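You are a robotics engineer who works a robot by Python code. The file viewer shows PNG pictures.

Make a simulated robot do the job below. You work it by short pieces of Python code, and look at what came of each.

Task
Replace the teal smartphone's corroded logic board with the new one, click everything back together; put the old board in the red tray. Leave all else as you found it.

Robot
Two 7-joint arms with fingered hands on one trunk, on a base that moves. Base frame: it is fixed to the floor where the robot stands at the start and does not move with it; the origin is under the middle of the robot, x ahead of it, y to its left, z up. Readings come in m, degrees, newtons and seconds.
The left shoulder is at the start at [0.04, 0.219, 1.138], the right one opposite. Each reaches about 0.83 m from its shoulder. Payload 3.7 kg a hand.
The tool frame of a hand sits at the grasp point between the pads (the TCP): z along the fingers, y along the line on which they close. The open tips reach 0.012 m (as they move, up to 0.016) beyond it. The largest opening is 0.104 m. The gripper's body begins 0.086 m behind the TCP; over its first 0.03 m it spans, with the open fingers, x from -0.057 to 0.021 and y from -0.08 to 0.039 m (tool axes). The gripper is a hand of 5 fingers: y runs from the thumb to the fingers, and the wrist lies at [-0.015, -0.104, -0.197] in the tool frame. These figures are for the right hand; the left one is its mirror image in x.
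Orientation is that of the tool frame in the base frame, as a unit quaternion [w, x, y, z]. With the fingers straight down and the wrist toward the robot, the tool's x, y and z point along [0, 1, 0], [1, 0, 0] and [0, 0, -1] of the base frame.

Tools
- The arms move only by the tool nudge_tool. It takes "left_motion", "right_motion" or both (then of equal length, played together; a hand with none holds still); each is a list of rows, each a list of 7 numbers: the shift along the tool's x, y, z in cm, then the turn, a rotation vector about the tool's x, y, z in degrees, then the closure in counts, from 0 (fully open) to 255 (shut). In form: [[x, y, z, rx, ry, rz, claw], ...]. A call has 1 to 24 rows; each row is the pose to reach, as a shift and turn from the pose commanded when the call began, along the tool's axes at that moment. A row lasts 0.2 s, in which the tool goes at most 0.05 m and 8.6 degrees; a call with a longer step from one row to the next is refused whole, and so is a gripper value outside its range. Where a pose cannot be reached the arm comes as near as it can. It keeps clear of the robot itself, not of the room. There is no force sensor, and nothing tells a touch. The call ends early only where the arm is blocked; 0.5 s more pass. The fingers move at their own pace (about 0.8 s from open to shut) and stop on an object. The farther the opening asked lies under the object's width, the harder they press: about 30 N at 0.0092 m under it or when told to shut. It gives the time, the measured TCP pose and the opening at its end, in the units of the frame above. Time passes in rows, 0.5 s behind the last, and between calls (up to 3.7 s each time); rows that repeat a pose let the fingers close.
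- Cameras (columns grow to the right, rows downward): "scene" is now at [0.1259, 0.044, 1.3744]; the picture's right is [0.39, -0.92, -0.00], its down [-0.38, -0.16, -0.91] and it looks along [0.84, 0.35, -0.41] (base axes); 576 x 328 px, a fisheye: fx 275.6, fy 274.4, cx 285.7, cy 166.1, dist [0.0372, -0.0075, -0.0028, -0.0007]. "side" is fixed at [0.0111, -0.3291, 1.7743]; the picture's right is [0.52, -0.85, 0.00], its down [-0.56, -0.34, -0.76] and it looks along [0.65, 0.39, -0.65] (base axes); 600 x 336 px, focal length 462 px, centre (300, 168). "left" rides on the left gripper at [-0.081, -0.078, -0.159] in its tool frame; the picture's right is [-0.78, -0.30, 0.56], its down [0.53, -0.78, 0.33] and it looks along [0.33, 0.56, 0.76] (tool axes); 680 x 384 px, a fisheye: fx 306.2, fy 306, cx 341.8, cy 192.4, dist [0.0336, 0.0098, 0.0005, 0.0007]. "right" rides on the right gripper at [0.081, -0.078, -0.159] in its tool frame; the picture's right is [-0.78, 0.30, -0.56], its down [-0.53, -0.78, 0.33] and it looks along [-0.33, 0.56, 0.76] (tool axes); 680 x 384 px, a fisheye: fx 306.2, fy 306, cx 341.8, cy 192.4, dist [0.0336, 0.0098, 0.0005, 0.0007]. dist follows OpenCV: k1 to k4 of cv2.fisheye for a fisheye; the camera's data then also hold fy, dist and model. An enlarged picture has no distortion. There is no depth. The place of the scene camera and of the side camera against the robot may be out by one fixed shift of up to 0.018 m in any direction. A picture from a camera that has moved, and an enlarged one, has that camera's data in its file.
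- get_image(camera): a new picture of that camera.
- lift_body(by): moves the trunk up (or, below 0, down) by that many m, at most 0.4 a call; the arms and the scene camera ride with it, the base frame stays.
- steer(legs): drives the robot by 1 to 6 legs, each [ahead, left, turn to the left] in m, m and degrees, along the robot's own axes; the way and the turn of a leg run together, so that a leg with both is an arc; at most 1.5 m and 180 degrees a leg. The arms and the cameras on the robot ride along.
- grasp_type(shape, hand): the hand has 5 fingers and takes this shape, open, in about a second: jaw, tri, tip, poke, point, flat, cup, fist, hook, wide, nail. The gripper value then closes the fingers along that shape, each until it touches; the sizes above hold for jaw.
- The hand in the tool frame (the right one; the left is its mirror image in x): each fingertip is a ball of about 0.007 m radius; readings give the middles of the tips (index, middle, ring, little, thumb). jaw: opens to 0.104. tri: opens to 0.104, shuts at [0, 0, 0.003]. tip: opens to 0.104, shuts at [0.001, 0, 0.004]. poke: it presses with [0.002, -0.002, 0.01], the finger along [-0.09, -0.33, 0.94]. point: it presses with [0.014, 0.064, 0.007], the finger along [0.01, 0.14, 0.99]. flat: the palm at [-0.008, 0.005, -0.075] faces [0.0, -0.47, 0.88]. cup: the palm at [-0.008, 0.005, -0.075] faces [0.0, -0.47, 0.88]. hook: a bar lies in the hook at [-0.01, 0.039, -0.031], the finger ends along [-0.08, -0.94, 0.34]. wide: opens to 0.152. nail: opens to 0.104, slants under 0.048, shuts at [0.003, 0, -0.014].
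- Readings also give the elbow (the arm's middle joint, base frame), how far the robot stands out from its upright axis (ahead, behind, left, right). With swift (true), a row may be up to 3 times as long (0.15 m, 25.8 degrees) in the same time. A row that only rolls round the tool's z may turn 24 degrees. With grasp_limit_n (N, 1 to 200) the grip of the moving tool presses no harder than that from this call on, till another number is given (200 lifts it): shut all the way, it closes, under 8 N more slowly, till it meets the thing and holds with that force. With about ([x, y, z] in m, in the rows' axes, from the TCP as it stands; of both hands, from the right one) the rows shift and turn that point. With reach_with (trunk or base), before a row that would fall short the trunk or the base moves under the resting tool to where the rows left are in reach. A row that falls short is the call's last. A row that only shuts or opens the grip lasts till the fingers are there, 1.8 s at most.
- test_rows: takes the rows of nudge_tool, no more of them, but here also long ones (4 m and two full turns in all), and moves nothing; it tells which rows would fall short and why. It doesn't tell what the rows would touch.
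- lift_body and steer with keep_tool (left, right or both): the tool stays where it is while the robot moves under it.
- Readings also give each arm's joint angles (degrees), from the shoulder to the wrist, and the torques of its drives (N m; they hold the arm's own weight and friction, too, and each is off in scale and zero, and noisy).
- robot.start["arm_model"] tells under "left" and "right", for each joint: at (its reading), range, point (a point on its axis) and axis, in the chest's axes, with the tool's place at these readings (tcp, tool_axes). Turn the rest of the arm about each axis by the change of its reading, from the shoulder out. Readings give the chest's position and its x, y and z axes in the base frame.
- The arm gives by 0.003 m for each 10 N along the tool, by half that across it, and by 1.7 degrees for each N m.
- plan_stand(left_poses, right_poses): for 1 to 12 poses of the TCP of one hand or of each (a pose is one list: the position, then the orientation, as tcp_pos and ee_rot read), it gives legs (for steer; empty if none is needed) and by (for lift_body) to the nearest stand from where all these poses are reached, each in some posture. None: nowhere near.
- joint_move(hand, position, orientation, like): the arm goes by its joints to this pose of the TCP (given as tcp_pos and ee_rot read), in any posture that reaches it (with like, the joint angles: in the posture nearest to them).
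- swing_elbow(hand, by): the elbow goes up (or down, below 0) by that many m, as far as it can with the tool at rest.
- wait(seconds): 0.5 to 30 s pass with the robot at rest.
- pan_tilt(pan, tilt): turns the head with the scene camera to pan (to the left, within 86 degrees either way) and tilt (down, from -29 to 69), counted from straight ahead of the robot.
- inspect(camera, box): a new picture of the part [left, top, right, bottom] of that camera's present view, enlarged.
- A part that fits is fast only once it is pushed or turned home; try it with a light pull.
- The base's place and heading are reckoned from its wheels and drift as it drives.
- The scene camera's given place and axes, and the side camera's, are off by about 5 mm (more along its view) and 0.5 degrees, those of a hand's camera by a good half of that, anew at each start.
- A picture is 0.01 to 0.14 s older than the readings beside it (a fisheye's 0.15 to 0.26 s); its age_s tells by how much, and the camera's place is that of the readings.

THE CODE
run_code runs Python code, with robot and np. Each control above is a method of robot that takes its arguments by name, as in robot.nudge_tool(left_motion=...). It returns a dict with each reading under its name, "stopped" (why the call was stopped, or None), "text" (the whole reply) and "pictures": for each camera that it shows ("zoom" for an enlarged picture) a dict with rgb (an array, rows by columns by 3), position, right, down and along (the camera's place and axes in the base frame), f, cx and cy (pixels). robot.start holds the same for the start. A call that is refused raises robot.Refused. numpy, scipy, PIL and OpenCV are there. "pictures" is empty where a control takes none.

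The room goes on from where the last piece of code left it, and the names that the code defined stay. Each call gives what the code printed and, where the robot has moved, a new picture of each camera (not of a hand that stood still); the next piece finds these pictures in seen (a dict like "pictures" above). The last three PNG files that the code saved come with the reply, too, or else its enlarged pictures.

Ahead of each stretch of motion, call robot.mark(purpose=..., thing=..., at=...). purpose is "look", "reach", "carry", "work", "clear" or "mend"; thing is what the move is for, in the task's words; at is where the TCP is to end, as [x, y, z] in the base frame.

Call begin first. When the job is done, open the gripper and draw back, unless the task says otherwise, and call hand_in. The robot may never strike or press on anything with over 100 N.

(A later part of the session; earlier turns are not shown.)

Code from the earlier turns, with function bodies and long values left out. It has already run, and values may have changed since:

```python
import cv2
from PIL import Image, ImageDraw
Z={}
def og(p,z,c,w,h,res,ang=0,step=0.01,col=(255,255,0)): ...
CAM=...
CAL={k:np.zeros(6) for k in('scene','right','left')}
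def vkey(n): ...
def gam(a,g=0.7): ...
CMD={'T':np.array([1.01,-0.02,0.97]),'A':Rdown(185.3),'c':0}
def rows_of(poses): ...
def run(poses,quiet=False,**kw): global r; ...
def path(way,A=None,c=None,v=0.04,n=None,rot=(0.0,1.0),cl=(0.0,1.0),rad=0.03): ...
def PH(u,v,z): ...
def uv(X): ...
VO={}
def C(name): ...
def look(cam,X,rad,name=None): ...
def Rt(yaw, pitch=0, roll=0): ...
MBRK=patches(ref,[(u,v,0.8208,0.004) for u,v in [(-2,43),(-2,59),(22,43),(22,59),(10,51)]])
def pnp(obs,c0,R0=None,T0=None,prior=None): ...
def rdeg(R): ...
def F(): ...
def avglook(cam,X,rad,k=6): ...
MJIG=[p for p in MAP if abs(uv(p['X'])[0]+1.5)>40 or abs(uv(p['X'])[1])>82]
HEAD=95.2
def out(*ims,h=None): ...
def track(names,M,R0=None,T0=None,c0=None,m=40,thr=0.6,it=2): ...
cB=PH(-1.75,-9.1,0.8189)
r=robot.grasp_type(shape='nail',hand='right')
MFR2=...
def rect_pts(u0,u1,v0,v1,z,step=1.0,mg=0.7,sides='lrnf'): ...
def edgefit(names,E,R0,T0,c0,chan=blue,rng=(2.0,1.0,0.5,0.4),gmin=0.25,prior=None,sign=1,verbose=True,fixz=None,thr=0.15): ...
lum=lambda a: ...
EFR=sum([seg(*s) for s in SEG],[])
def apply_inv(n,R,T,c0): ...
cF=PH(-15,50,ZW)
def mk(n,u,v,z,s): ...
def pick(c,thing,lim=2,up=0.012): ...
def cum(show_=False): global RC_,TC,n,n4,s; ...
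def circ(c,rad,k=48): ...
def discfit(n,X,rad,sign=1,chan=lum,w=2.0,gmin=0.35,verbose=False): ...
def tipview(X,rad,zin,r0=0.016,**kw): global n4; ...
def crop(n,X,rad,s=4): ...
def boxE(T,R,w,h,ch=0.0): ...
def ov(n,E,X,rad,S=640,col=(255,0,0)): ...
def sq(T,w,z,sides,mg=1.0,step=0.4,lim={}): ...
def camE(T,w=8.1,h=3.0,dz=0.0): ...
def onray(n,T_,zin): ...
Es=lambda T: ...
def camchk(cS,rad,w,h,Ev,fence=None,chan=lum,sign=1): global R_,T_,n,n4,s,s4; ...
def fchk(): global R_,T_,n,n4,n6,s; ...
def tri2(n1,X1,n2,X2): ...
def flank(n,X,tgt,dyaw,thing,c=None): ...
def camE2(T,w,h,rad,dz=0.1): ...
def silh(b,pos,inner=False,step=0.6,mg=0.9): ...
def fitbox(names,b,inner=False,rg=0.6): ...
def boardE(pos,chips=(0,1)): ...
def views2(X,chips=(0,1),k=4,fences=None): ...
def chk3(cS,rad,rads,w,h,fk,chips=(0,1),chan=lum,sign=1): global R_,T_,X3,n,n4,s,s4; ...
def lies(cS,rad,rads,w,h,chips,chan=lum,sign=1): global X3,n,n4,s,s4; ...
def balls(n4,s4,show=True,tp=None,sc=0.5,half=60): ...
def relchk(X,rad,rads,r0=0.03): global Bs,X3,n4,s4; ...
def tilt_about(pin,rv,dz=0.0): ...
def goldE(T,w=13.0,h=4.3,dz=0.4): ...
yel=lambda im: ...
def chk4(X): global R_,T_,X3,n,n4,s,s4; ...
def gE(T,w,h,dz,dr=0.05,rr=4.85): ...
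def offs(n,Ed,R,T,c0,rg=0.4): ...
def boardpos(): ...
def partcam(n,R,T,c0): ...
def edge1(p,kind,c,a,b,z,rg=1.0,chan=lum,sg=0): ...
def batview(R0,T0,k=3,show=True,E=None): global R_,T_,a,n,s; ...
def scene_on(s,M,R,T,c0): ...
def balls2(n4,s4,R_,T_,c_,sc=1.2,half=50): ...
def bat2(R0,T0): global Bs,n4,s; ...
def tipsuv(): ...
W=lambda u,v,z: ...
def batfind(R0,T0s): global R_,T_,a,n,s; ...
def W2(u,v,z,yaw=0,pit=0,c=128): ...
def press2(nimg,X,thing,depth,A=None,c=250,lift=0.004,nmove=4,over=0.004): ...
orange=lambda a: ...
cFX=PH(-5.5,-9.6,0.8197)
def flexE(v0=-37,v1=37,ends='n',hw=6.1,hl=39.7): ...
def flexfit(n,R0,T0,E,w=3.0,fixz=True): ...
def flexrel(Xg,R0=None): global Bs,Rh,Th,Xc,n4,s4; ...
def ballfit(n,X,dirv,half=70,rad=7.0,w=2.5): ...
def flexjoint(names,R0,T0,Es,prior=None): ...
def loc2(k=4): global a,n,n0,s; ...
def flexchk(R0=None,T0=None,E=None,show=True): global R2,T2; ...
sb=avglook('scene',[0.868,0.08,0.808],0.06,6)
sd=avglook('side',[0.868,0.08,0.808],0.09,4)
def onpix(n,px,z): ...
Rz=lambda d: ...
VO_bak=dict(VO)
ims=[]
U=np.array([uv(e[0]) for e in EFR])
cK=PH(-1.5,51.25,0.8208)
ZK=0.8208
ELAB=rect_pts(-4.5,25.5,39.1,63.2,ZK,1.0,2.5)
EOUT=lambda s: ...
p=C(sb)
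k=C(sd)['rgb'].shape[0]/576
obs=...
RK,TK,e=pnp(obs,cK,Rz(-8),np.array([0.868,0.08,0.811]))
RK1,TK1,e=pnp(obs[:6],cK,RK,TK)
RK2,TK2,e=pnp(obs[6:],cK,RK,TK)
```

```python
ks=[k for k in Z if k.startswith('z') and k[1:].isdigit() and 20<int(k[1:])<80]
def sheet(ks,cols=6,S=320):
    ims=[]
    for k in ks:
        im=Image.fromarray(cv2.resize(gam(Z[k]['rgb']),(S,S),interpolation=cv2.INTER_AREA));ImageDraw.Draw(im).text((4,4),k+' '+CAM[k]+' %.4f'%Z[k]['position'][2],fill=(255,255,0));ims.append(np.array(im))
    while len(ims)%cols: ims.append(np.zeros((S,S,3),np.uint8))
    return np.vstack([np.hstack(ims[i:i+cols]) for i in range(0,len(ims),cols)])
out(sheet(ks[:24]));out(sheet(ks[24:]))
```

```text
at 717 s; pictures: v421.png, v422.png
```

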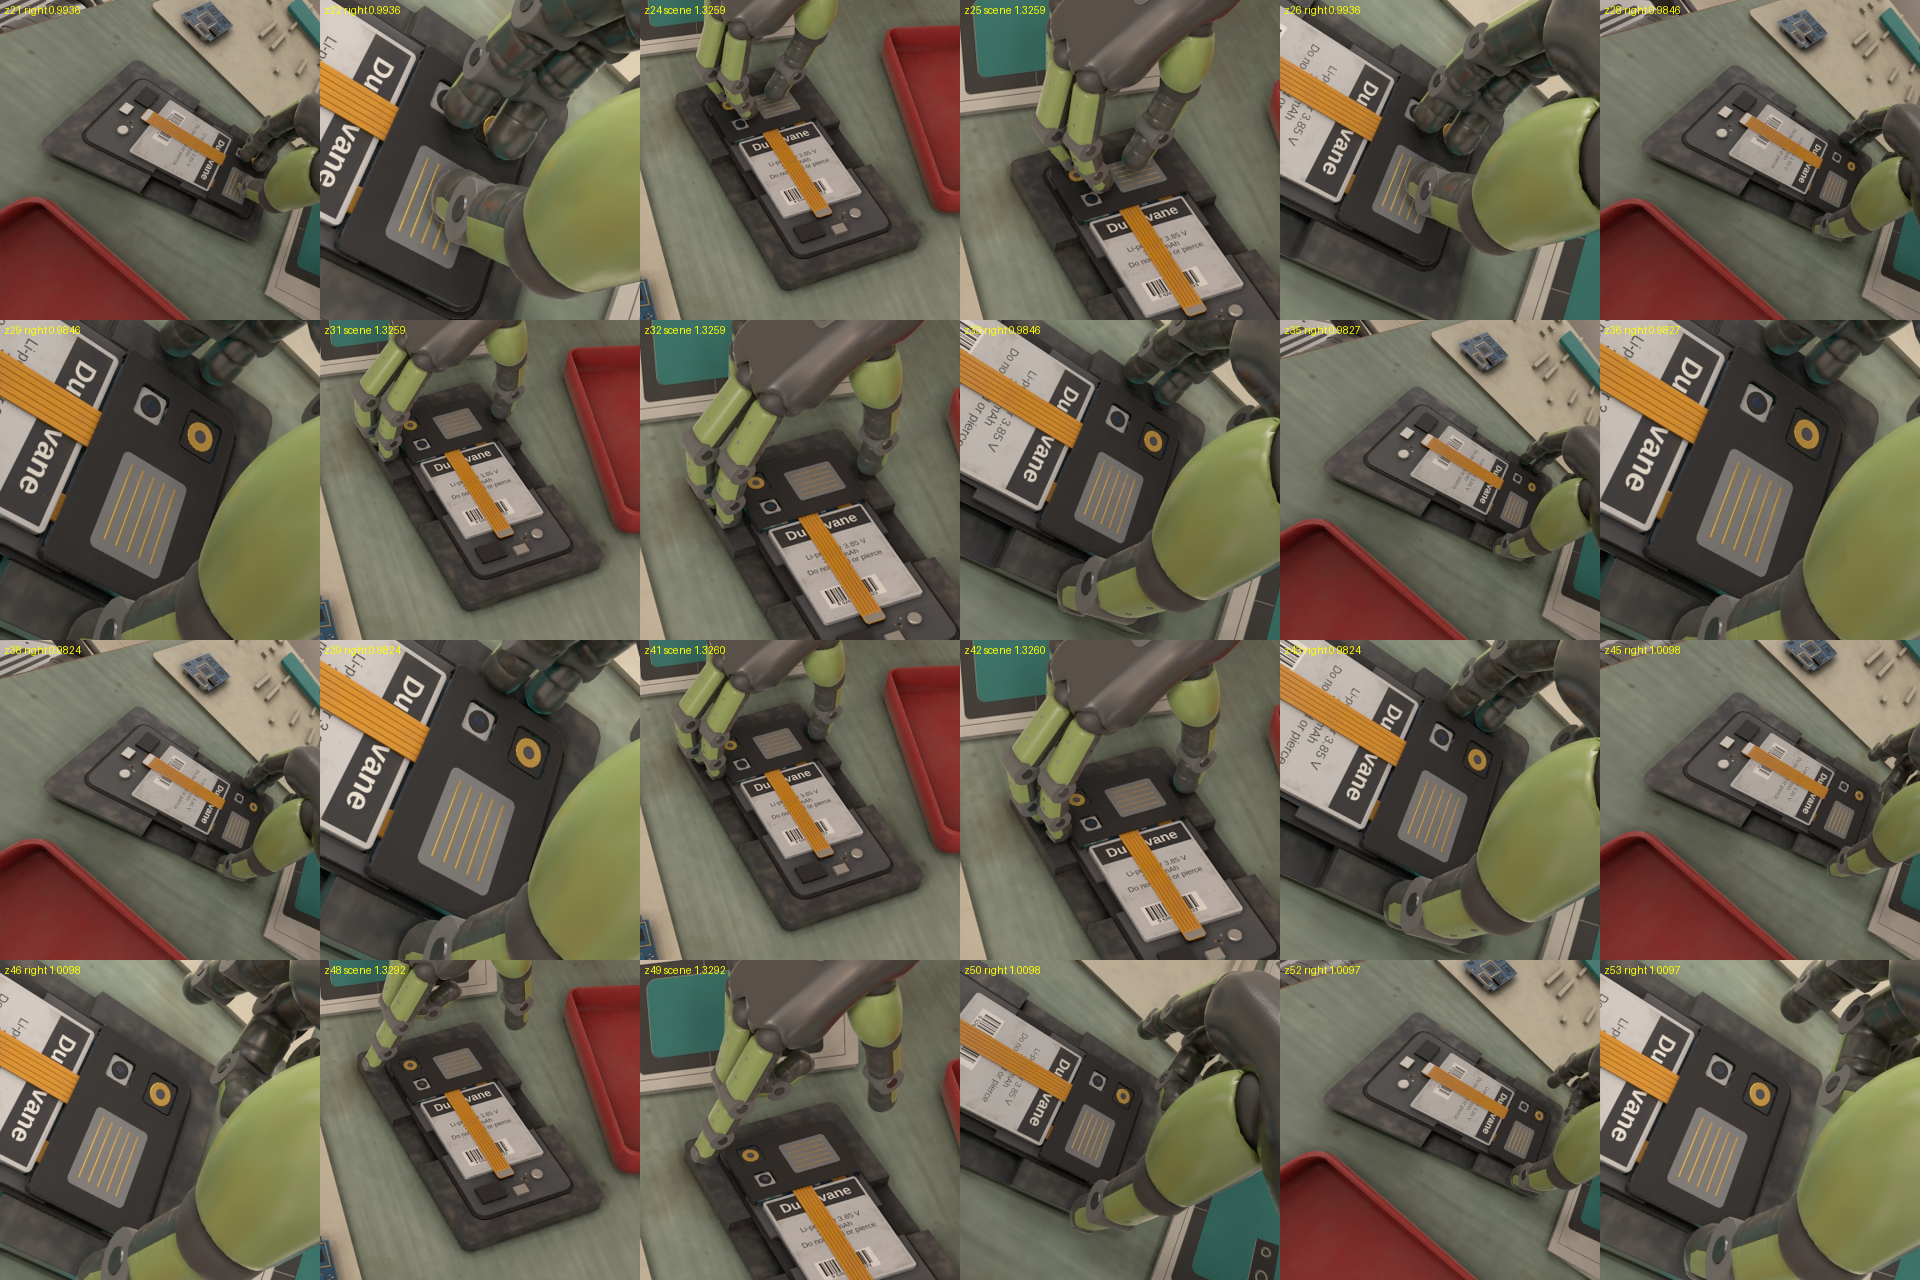

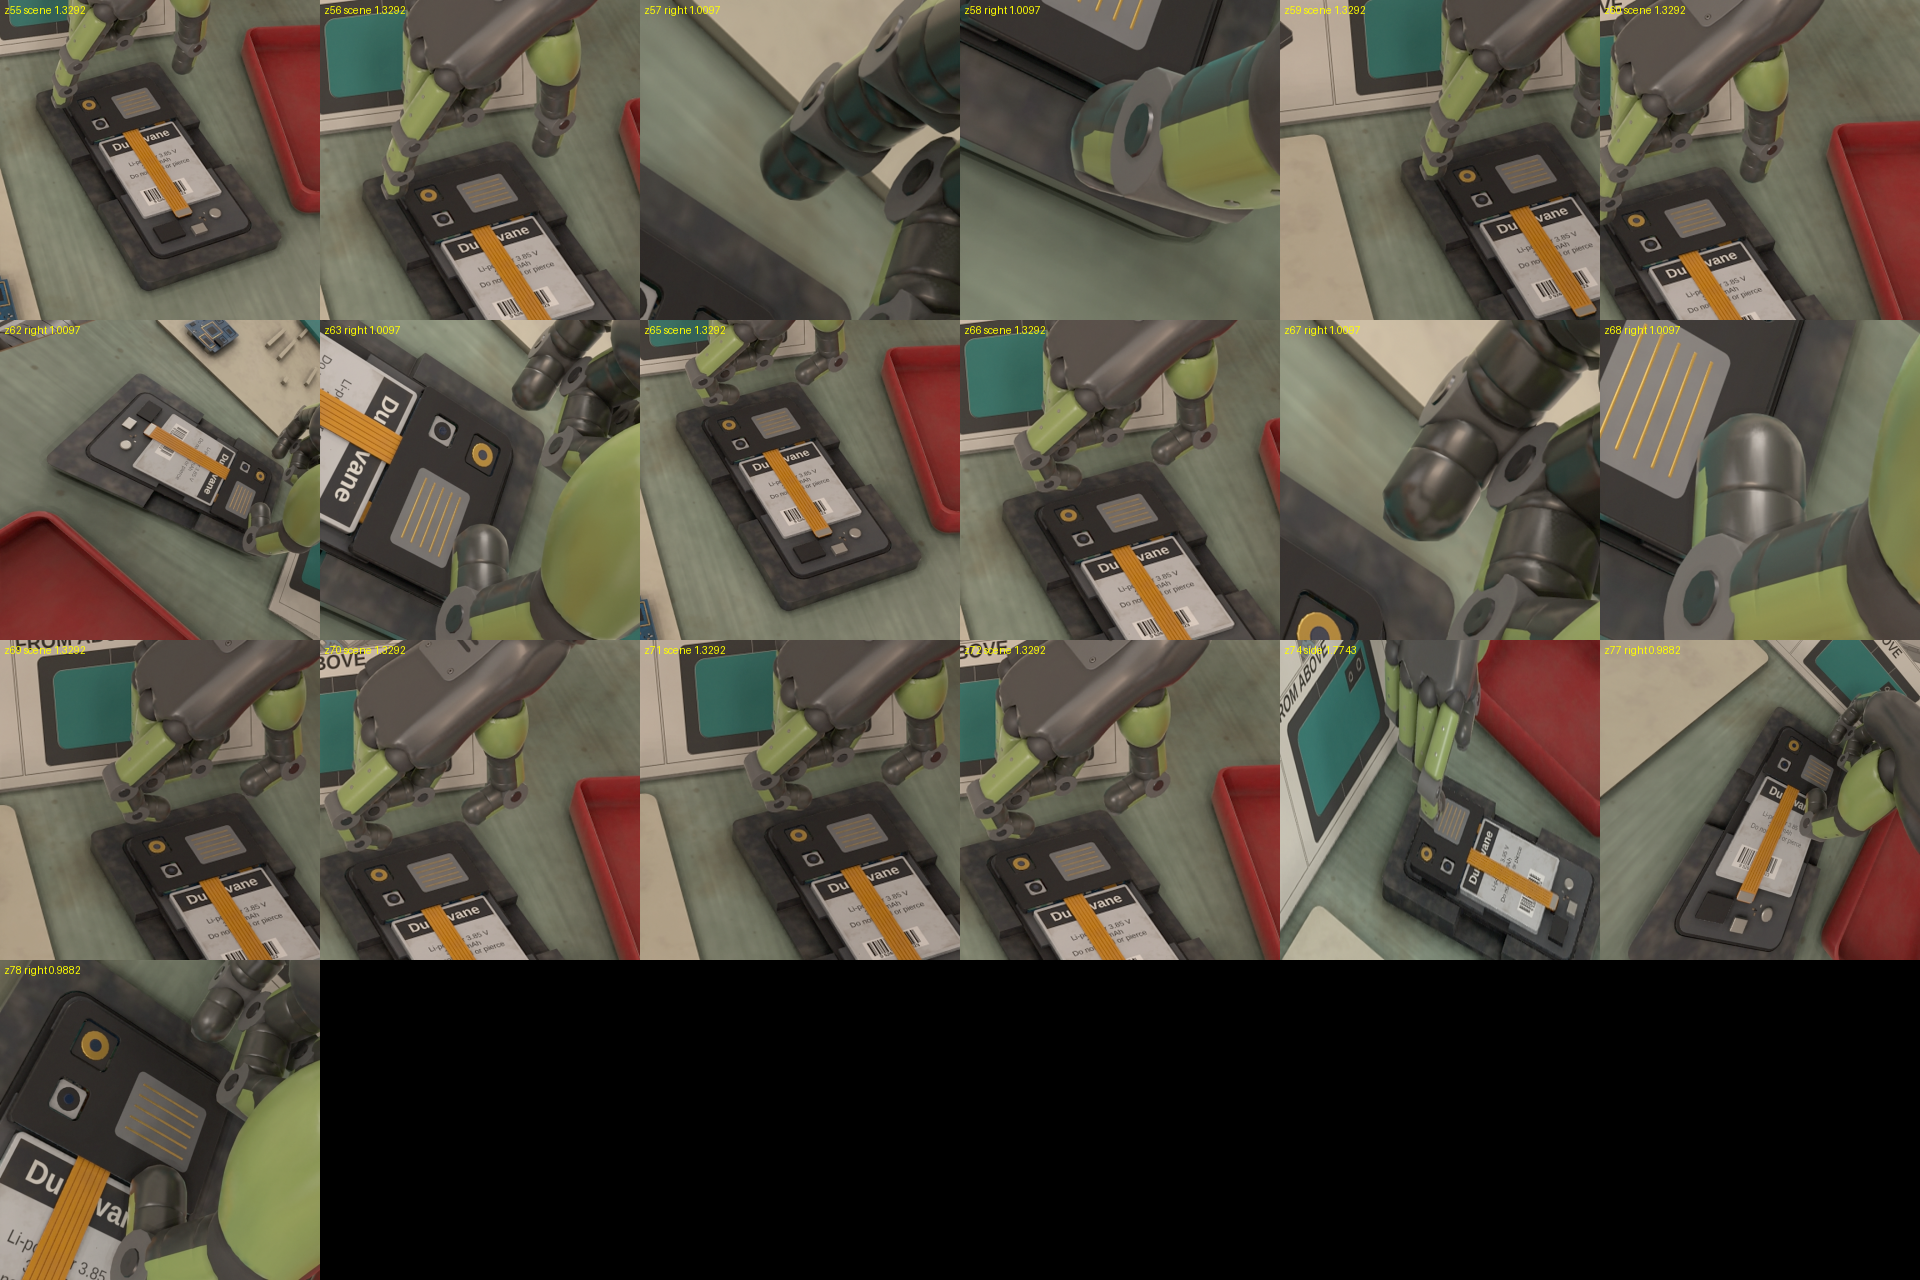

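```python
ks=[k for k in Z if k.startswith('z') and k[1:].isdigit() and 78<int(k[1:])<150]
out(sheet(ks[:24]));out(sheet(ks[24:48]))
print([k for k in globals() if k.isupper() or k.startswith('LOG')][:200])
```

```text
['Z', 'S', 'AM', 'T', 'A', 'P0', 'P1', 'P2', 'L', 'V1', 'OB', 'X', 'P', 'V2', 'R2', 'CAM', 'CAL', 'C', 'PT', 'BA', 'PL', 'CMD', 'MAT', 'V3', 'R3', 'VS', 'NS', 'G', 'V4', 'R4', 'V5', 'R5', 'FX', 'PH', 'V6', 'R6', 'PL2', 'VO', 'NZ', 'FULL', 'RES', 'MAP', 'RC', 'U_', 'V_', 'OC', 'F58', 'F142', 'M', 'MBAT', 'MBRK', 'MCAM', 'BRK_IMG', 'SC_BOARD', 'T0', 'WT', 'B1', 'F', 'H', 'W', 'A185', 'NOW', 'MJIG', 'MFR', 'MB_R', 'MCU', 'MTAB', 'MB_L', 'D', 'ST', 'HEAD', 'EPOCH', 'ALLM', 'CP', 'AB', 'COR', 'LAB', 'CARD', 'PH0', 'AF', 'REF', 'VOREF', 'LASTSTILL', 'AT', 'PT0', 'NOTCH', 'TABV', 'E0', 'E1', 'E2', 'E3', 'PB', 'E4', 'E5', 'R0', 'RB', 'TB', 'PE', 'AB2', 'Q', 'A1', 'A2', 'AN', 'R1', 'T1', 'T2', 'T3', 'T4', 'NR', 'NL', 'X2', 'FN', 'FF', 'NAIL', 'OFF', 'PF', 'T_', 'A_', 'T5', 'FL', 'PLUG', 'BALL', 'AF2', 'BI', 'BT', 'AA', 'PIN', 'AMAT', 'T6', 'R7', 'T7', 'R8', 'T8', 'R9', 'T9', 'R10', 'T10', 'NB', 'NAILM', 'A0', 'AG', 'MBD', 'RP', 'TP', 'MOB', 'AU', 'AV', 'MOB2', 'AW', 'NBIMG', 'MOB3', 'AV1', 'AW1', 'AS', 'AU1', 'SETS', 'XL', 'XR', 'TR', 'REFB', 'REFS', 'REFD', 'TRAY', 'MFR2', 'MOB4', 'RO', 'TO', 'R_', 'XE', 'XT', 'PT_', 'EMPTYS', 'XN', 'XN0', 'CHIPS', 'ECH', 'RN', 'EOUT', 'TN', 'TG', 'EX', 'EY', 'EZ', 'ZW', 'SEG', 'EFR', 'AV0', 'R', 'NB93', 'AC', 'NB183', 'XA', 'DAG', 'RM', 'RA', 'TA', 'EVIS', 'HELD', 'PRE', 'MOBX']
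at 717 s; pictures: v423.png, v424.png
```

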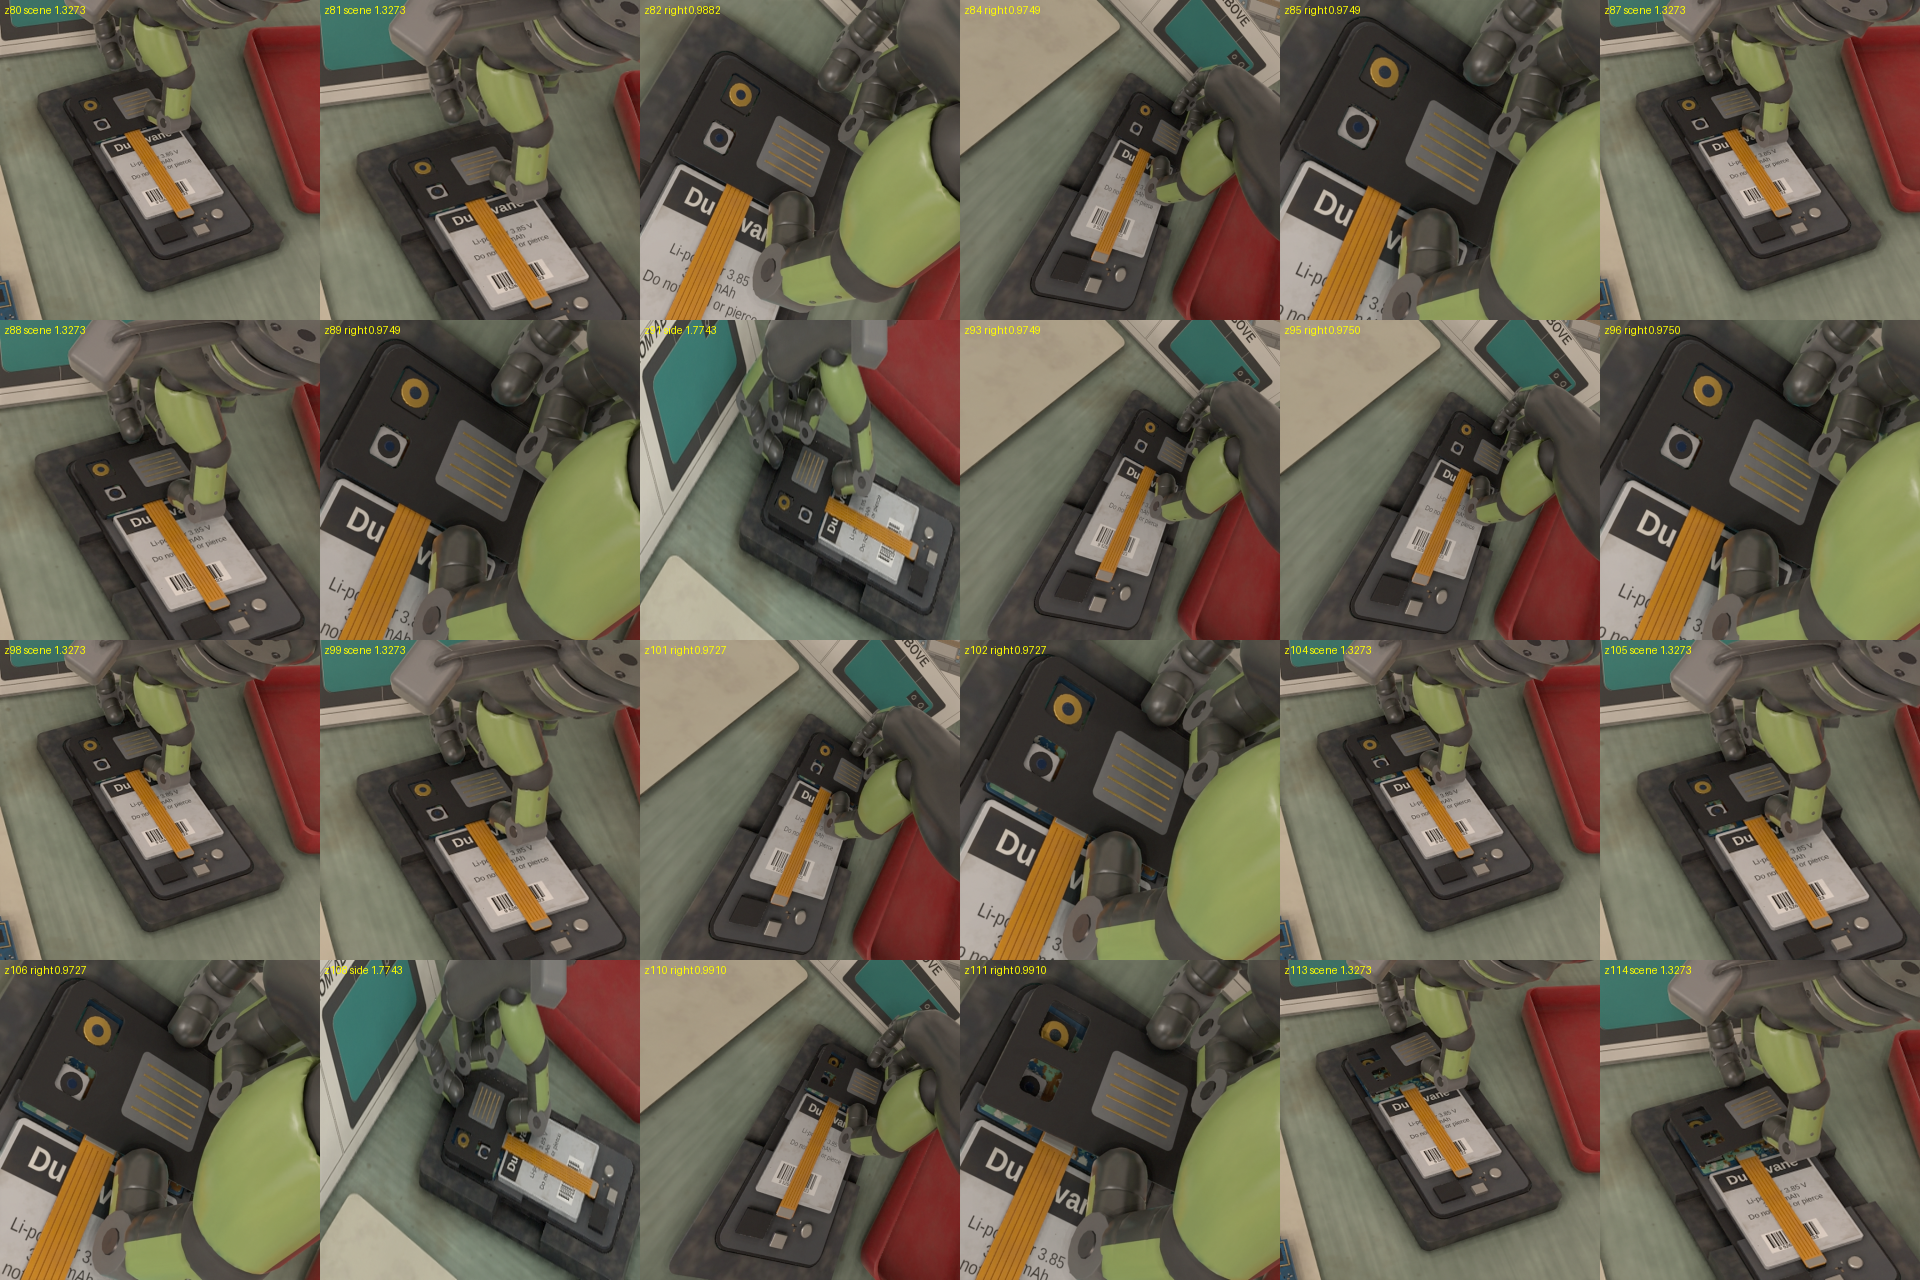

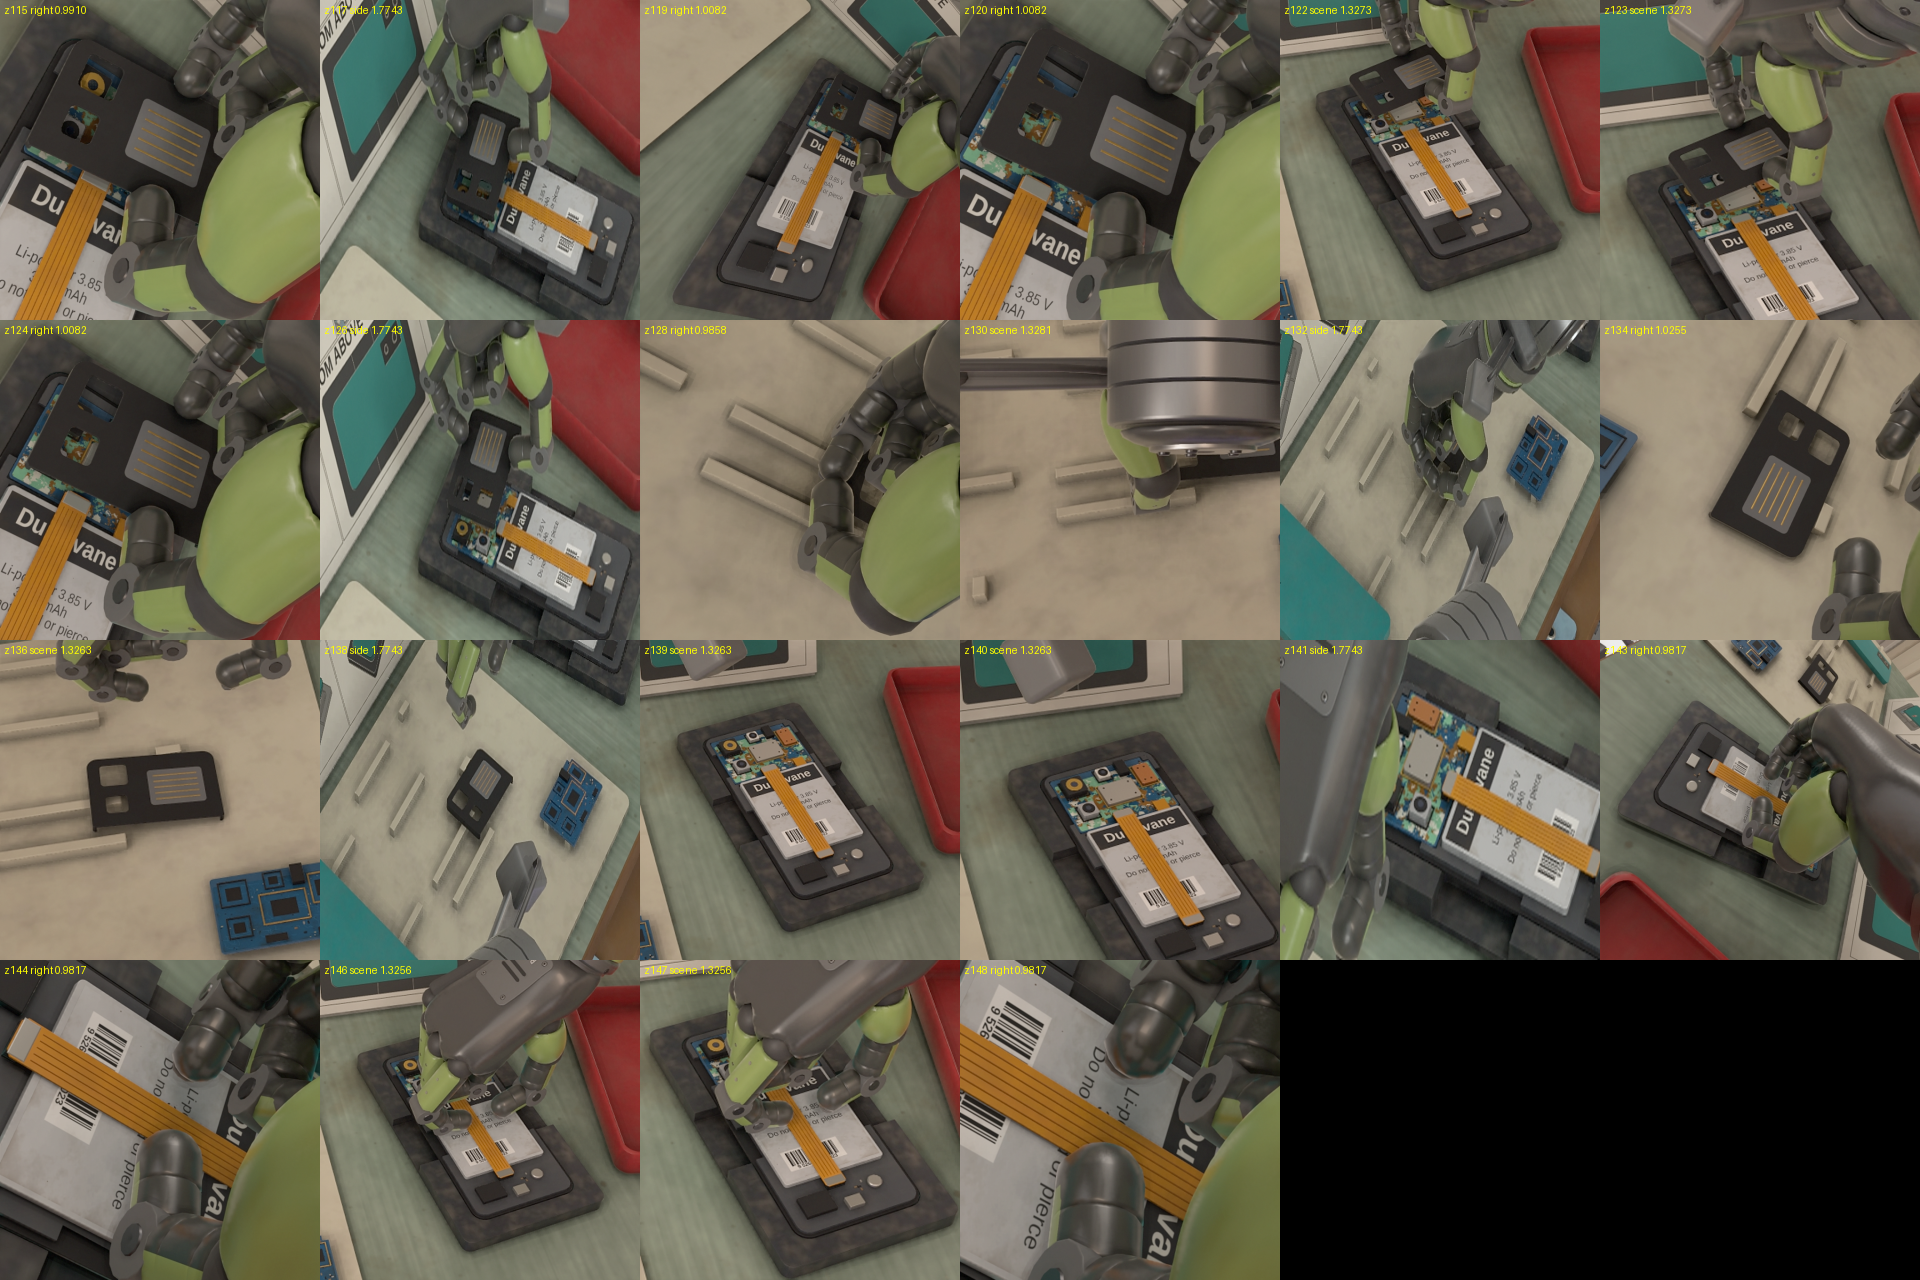

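```python
A183=Rt(HEAD+90)
AK=RK@A183
P=TK+np.array([0,0.002,0.045])
ps=path([CMD['T']+[-0.01,0,0.045],P+[0.03,0,0.012],P],AK,0,rot=(0.2,1),cl=(0.25,0.95))
t=robot.test_rows(right_motion=rows_of(ps));print(t['text'][:300])
robot.mark(purpose='reach',thing='bracket',at=[float(x) for x in P])
run(ps,grasp_limit_n=10)
r=robot.grasp_type(shape='tri',hand='right');CMD['c']=0
print(r['right_fingertips'],r['right_gripper_width'],r['right_tcp_pos']);F()
k1=avglook('right',TK,0.06,3);k1w=look('right',TK,0.14);ks1=avglook('scene',TK,0.06,6);ph1=avglook('scene',PH(0,20,0.82),0.07,6)
out(gam(Z[k1]['rgb']),gam(Z[k1w]['rgb']),gam(Z[ks1]['rgb']));out(gam(Z[ph1]['rgb']))
```

```text
every row is in reach
right fingertips at the last pose, as now bent (base frame): [[0.846, 0.083, 0.871], [0.863, 0.094, 0.904], [0.868, 0.109, 0.912], [0.871, 0.12, 0.919], [0.864, 0.083, 0.872]]
t 720.0 stop None tcp [0.8542 0.0863 0.857 ] err mm [-1.  -0.5 -0.8] deg [-0.17  0.29  0.14] w 0.1039 
  tips [-0.0002, 0.0576, 0.0015] [-0.0086, -0.0042, -0.047] [0.001, -0.0593, 0.0014] 
  q [73.2, 46.1, -82.9, 90.9, 105.9, -51.1, -44.6] tau [11.6, 2.55, 7.58, 1.61, 0.36, 0.49, -0.06] chest [0.789, -0.4221, 1.1381]
[[0.0092, 0.0593, 0.0031], [-0.0092, 0.0527, 0.004], [-0.0256, -0.0065, -0.0543], [-0.036, -0.008, -0.0626], [0.001, -0.0593, 0.0014]] 0.099 [0.8542, 0.0863, 0.857]
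  F [-1.8  2.1  0.4]
scaled by 0.9412
at 721 s; pictures: scene, right, side, v425.png, v426.png
```

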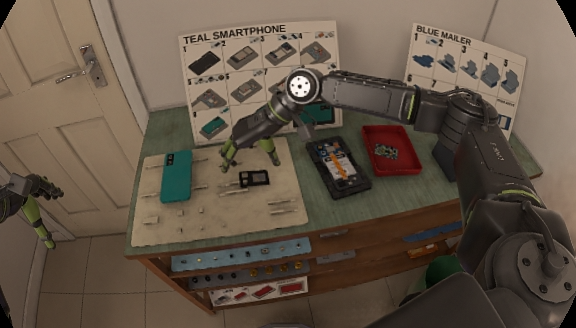

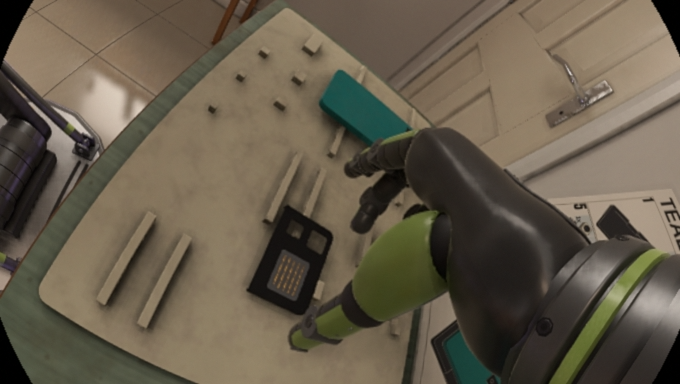

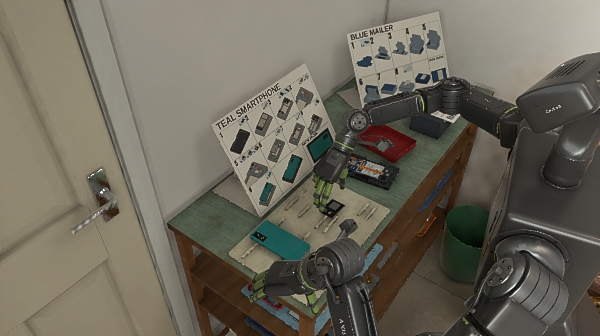

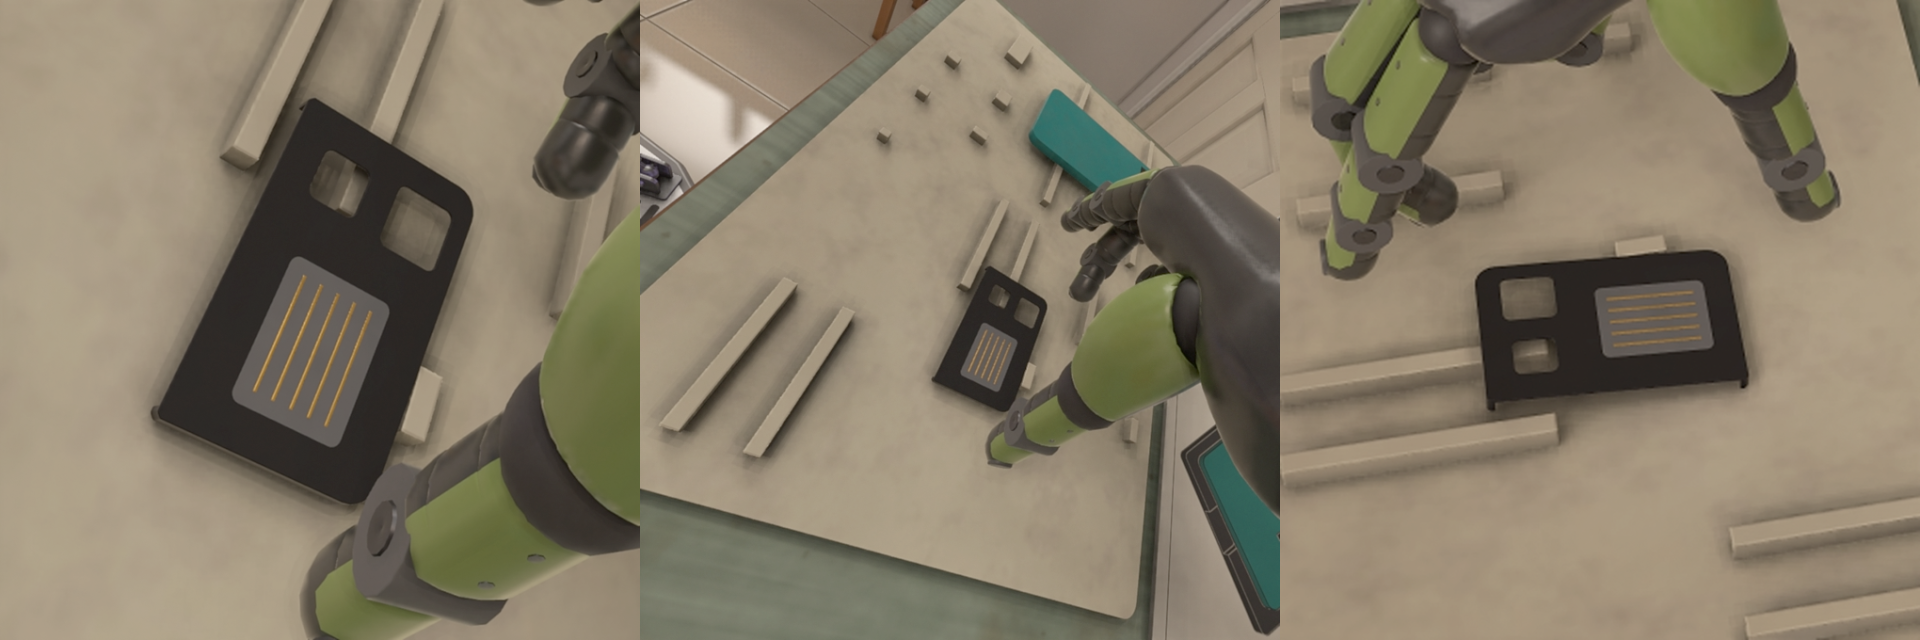

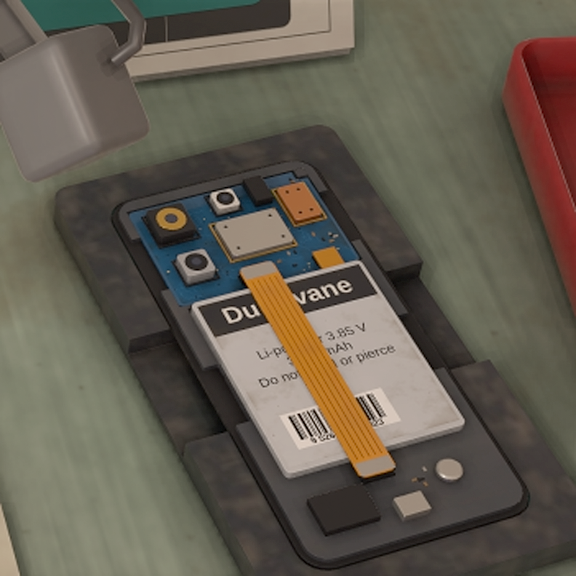

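```python
ph2=avglook('scene',PH(0,42,0.82),0.04,8)
scene_on(ph1,MJIG+MFR2,np.eye(3),cB,cB)
print(vkey('z140'),np.round(VO.get(vkey('z140'),np.zeros(6))*1000,1))
R_,T_=track(['z139','z140'],MJIG+MFR2,Rz(1.9),np.array([1.0584,0.0649,0.8197]),cFX)
R_2,T_2=track(['z139','z140'],MJIG+MFR2,np.eye(3),cFX,cFX)
```

```text
scene on 35 [ 0.06 -0.05  0.  ] [0.22 0.23 0.  ]
('scene', np.float64(0.8116), np.float64(-0.3147), np.float64(1.3263)) [ 0.  -0.8  1.7 -0.4 -1.1  1.7]
track 74 obs; centre [ -5.1  -6.1 819.1] moved [ 0.4  3.5 -0.6] rot [ 0.1 -0.   1.9] res 0.2
track 73 obs; centre [ -5.1  -6.1 819.1] moved [ 0.4  3.5 -0.6] rot [ 0.  -0.   1.9] res 0.25
at 721 s; pictures: 4027_zoom.png, 4028_zoom.png, 4029_zoom.png
```

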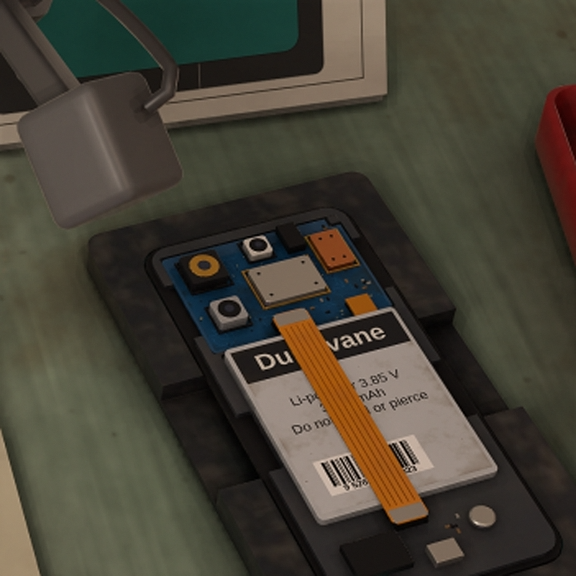

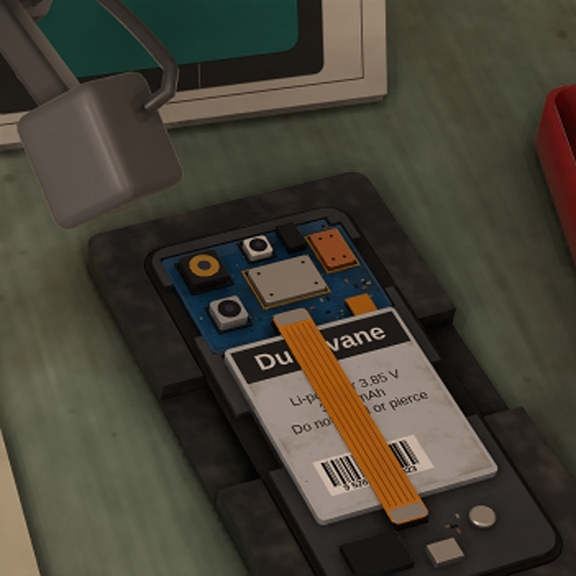

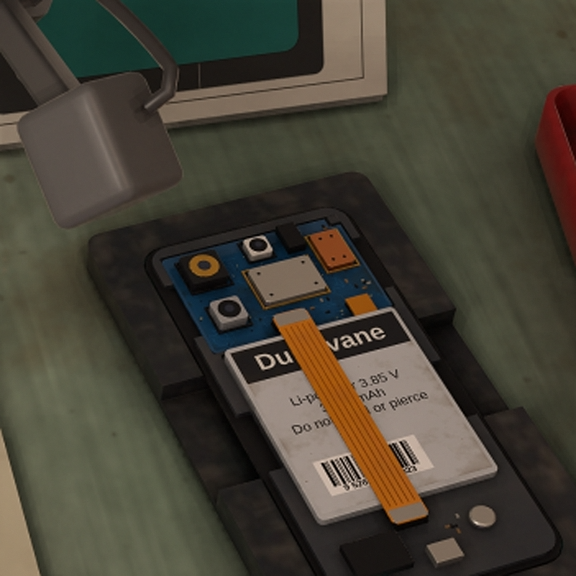

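```python
apply_inv('z140',R_,T_,cFX)
def gp(n): 
    p=dict(C(n));p['rgb']=gam(p['rgb']);return p
out(og(gp('z140'),0.8197,PH(0,5,0.82),0.08,0.15,0.00014,HEAD),og(gp(ph2),0.8197,PH(0,5,0.82),0.08,0.15,0.00014,HEAD))
for nm in('z140',ph2):
    p=C(nm);print(nm,'far plug',edge1(p,'v',33.7,-8,-2,0.8197,1.5),edge1(p,'v',28.5,-8,-2,0.8197,1.5,yel),edge1(p,'u',-10.5,14,24,0.8197,1.2,orange),edge1(p,'u',1.0,14,24,0.8197,1.2,orange),'near plug',edge1(p,'v',-47,-8,-2,0.8197,1.5,yel))
# bracket
R1_,T1_=track([k1],MBRK,RK,TK,cK)
Rh,Th=edgefit([k1],ELAB,R1_,T1_,cK,lum,(1.0,0.5,0.4),0.1,sign=-1)
EKo=EOUT('ln')+EOUT('f')
Rh,Th=edgefit([k1],ELAB+[(x,-n_) for x,n_ in rect_pts(-36.45,33.45,28.0,74.55,ZK,1.5,8,'lf')],Rh,Th,cK,lum,(1.0,0.5,0.4),0.1,sign=-1)
print(Th,rdeg(Rh))
def drawK(n,R,T,rad=0.045):
    E=ELAB+rect_pts(-36.45,33.45,28.0,74.55,ZK,1.5,1)
    return ov(n,[(R@(e[0]-cK)+T,) for e in E],T,rad,900)
out(drawK(k1,Rh,Th),drawK(ks1,Rh,Th))
```

```text
z140 far plug (34.94, -0.1) (29.71, -1.16) (-11.43, -0.1) (0.87, 0.21) near plug (-48.23, 1.22)
z3310 far plug (34.95, -0.2) (29.73, -1.13) (-11.47, -0.15) (0.97, 0.21) near plug (-48.24, 1.15)
track 5 obs; centre [-207.1   23.8  815.1] moved [-205.6  -27.5   -5.7] rot [ 0.2  6.  -8.1] res 0.3
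edgefit 92 pts, inl 92 centre [-206.7   23.6  815.8] moved [-205.2  -27.7   -5. ] rot [ 0.3  6.2 -8.2] res 0.005
edgefit 143 pts, inl 119 centre [-206.5   23.2  816.3] moved [-205.   -28.1   -4.5] rot [-1.1  4.9 -7.9] res 0.059
[0.8577 0.0826 0.8163] [-1.1  4.9 -7.9]
at 721 s; pictures: v427.png, v428.png
```

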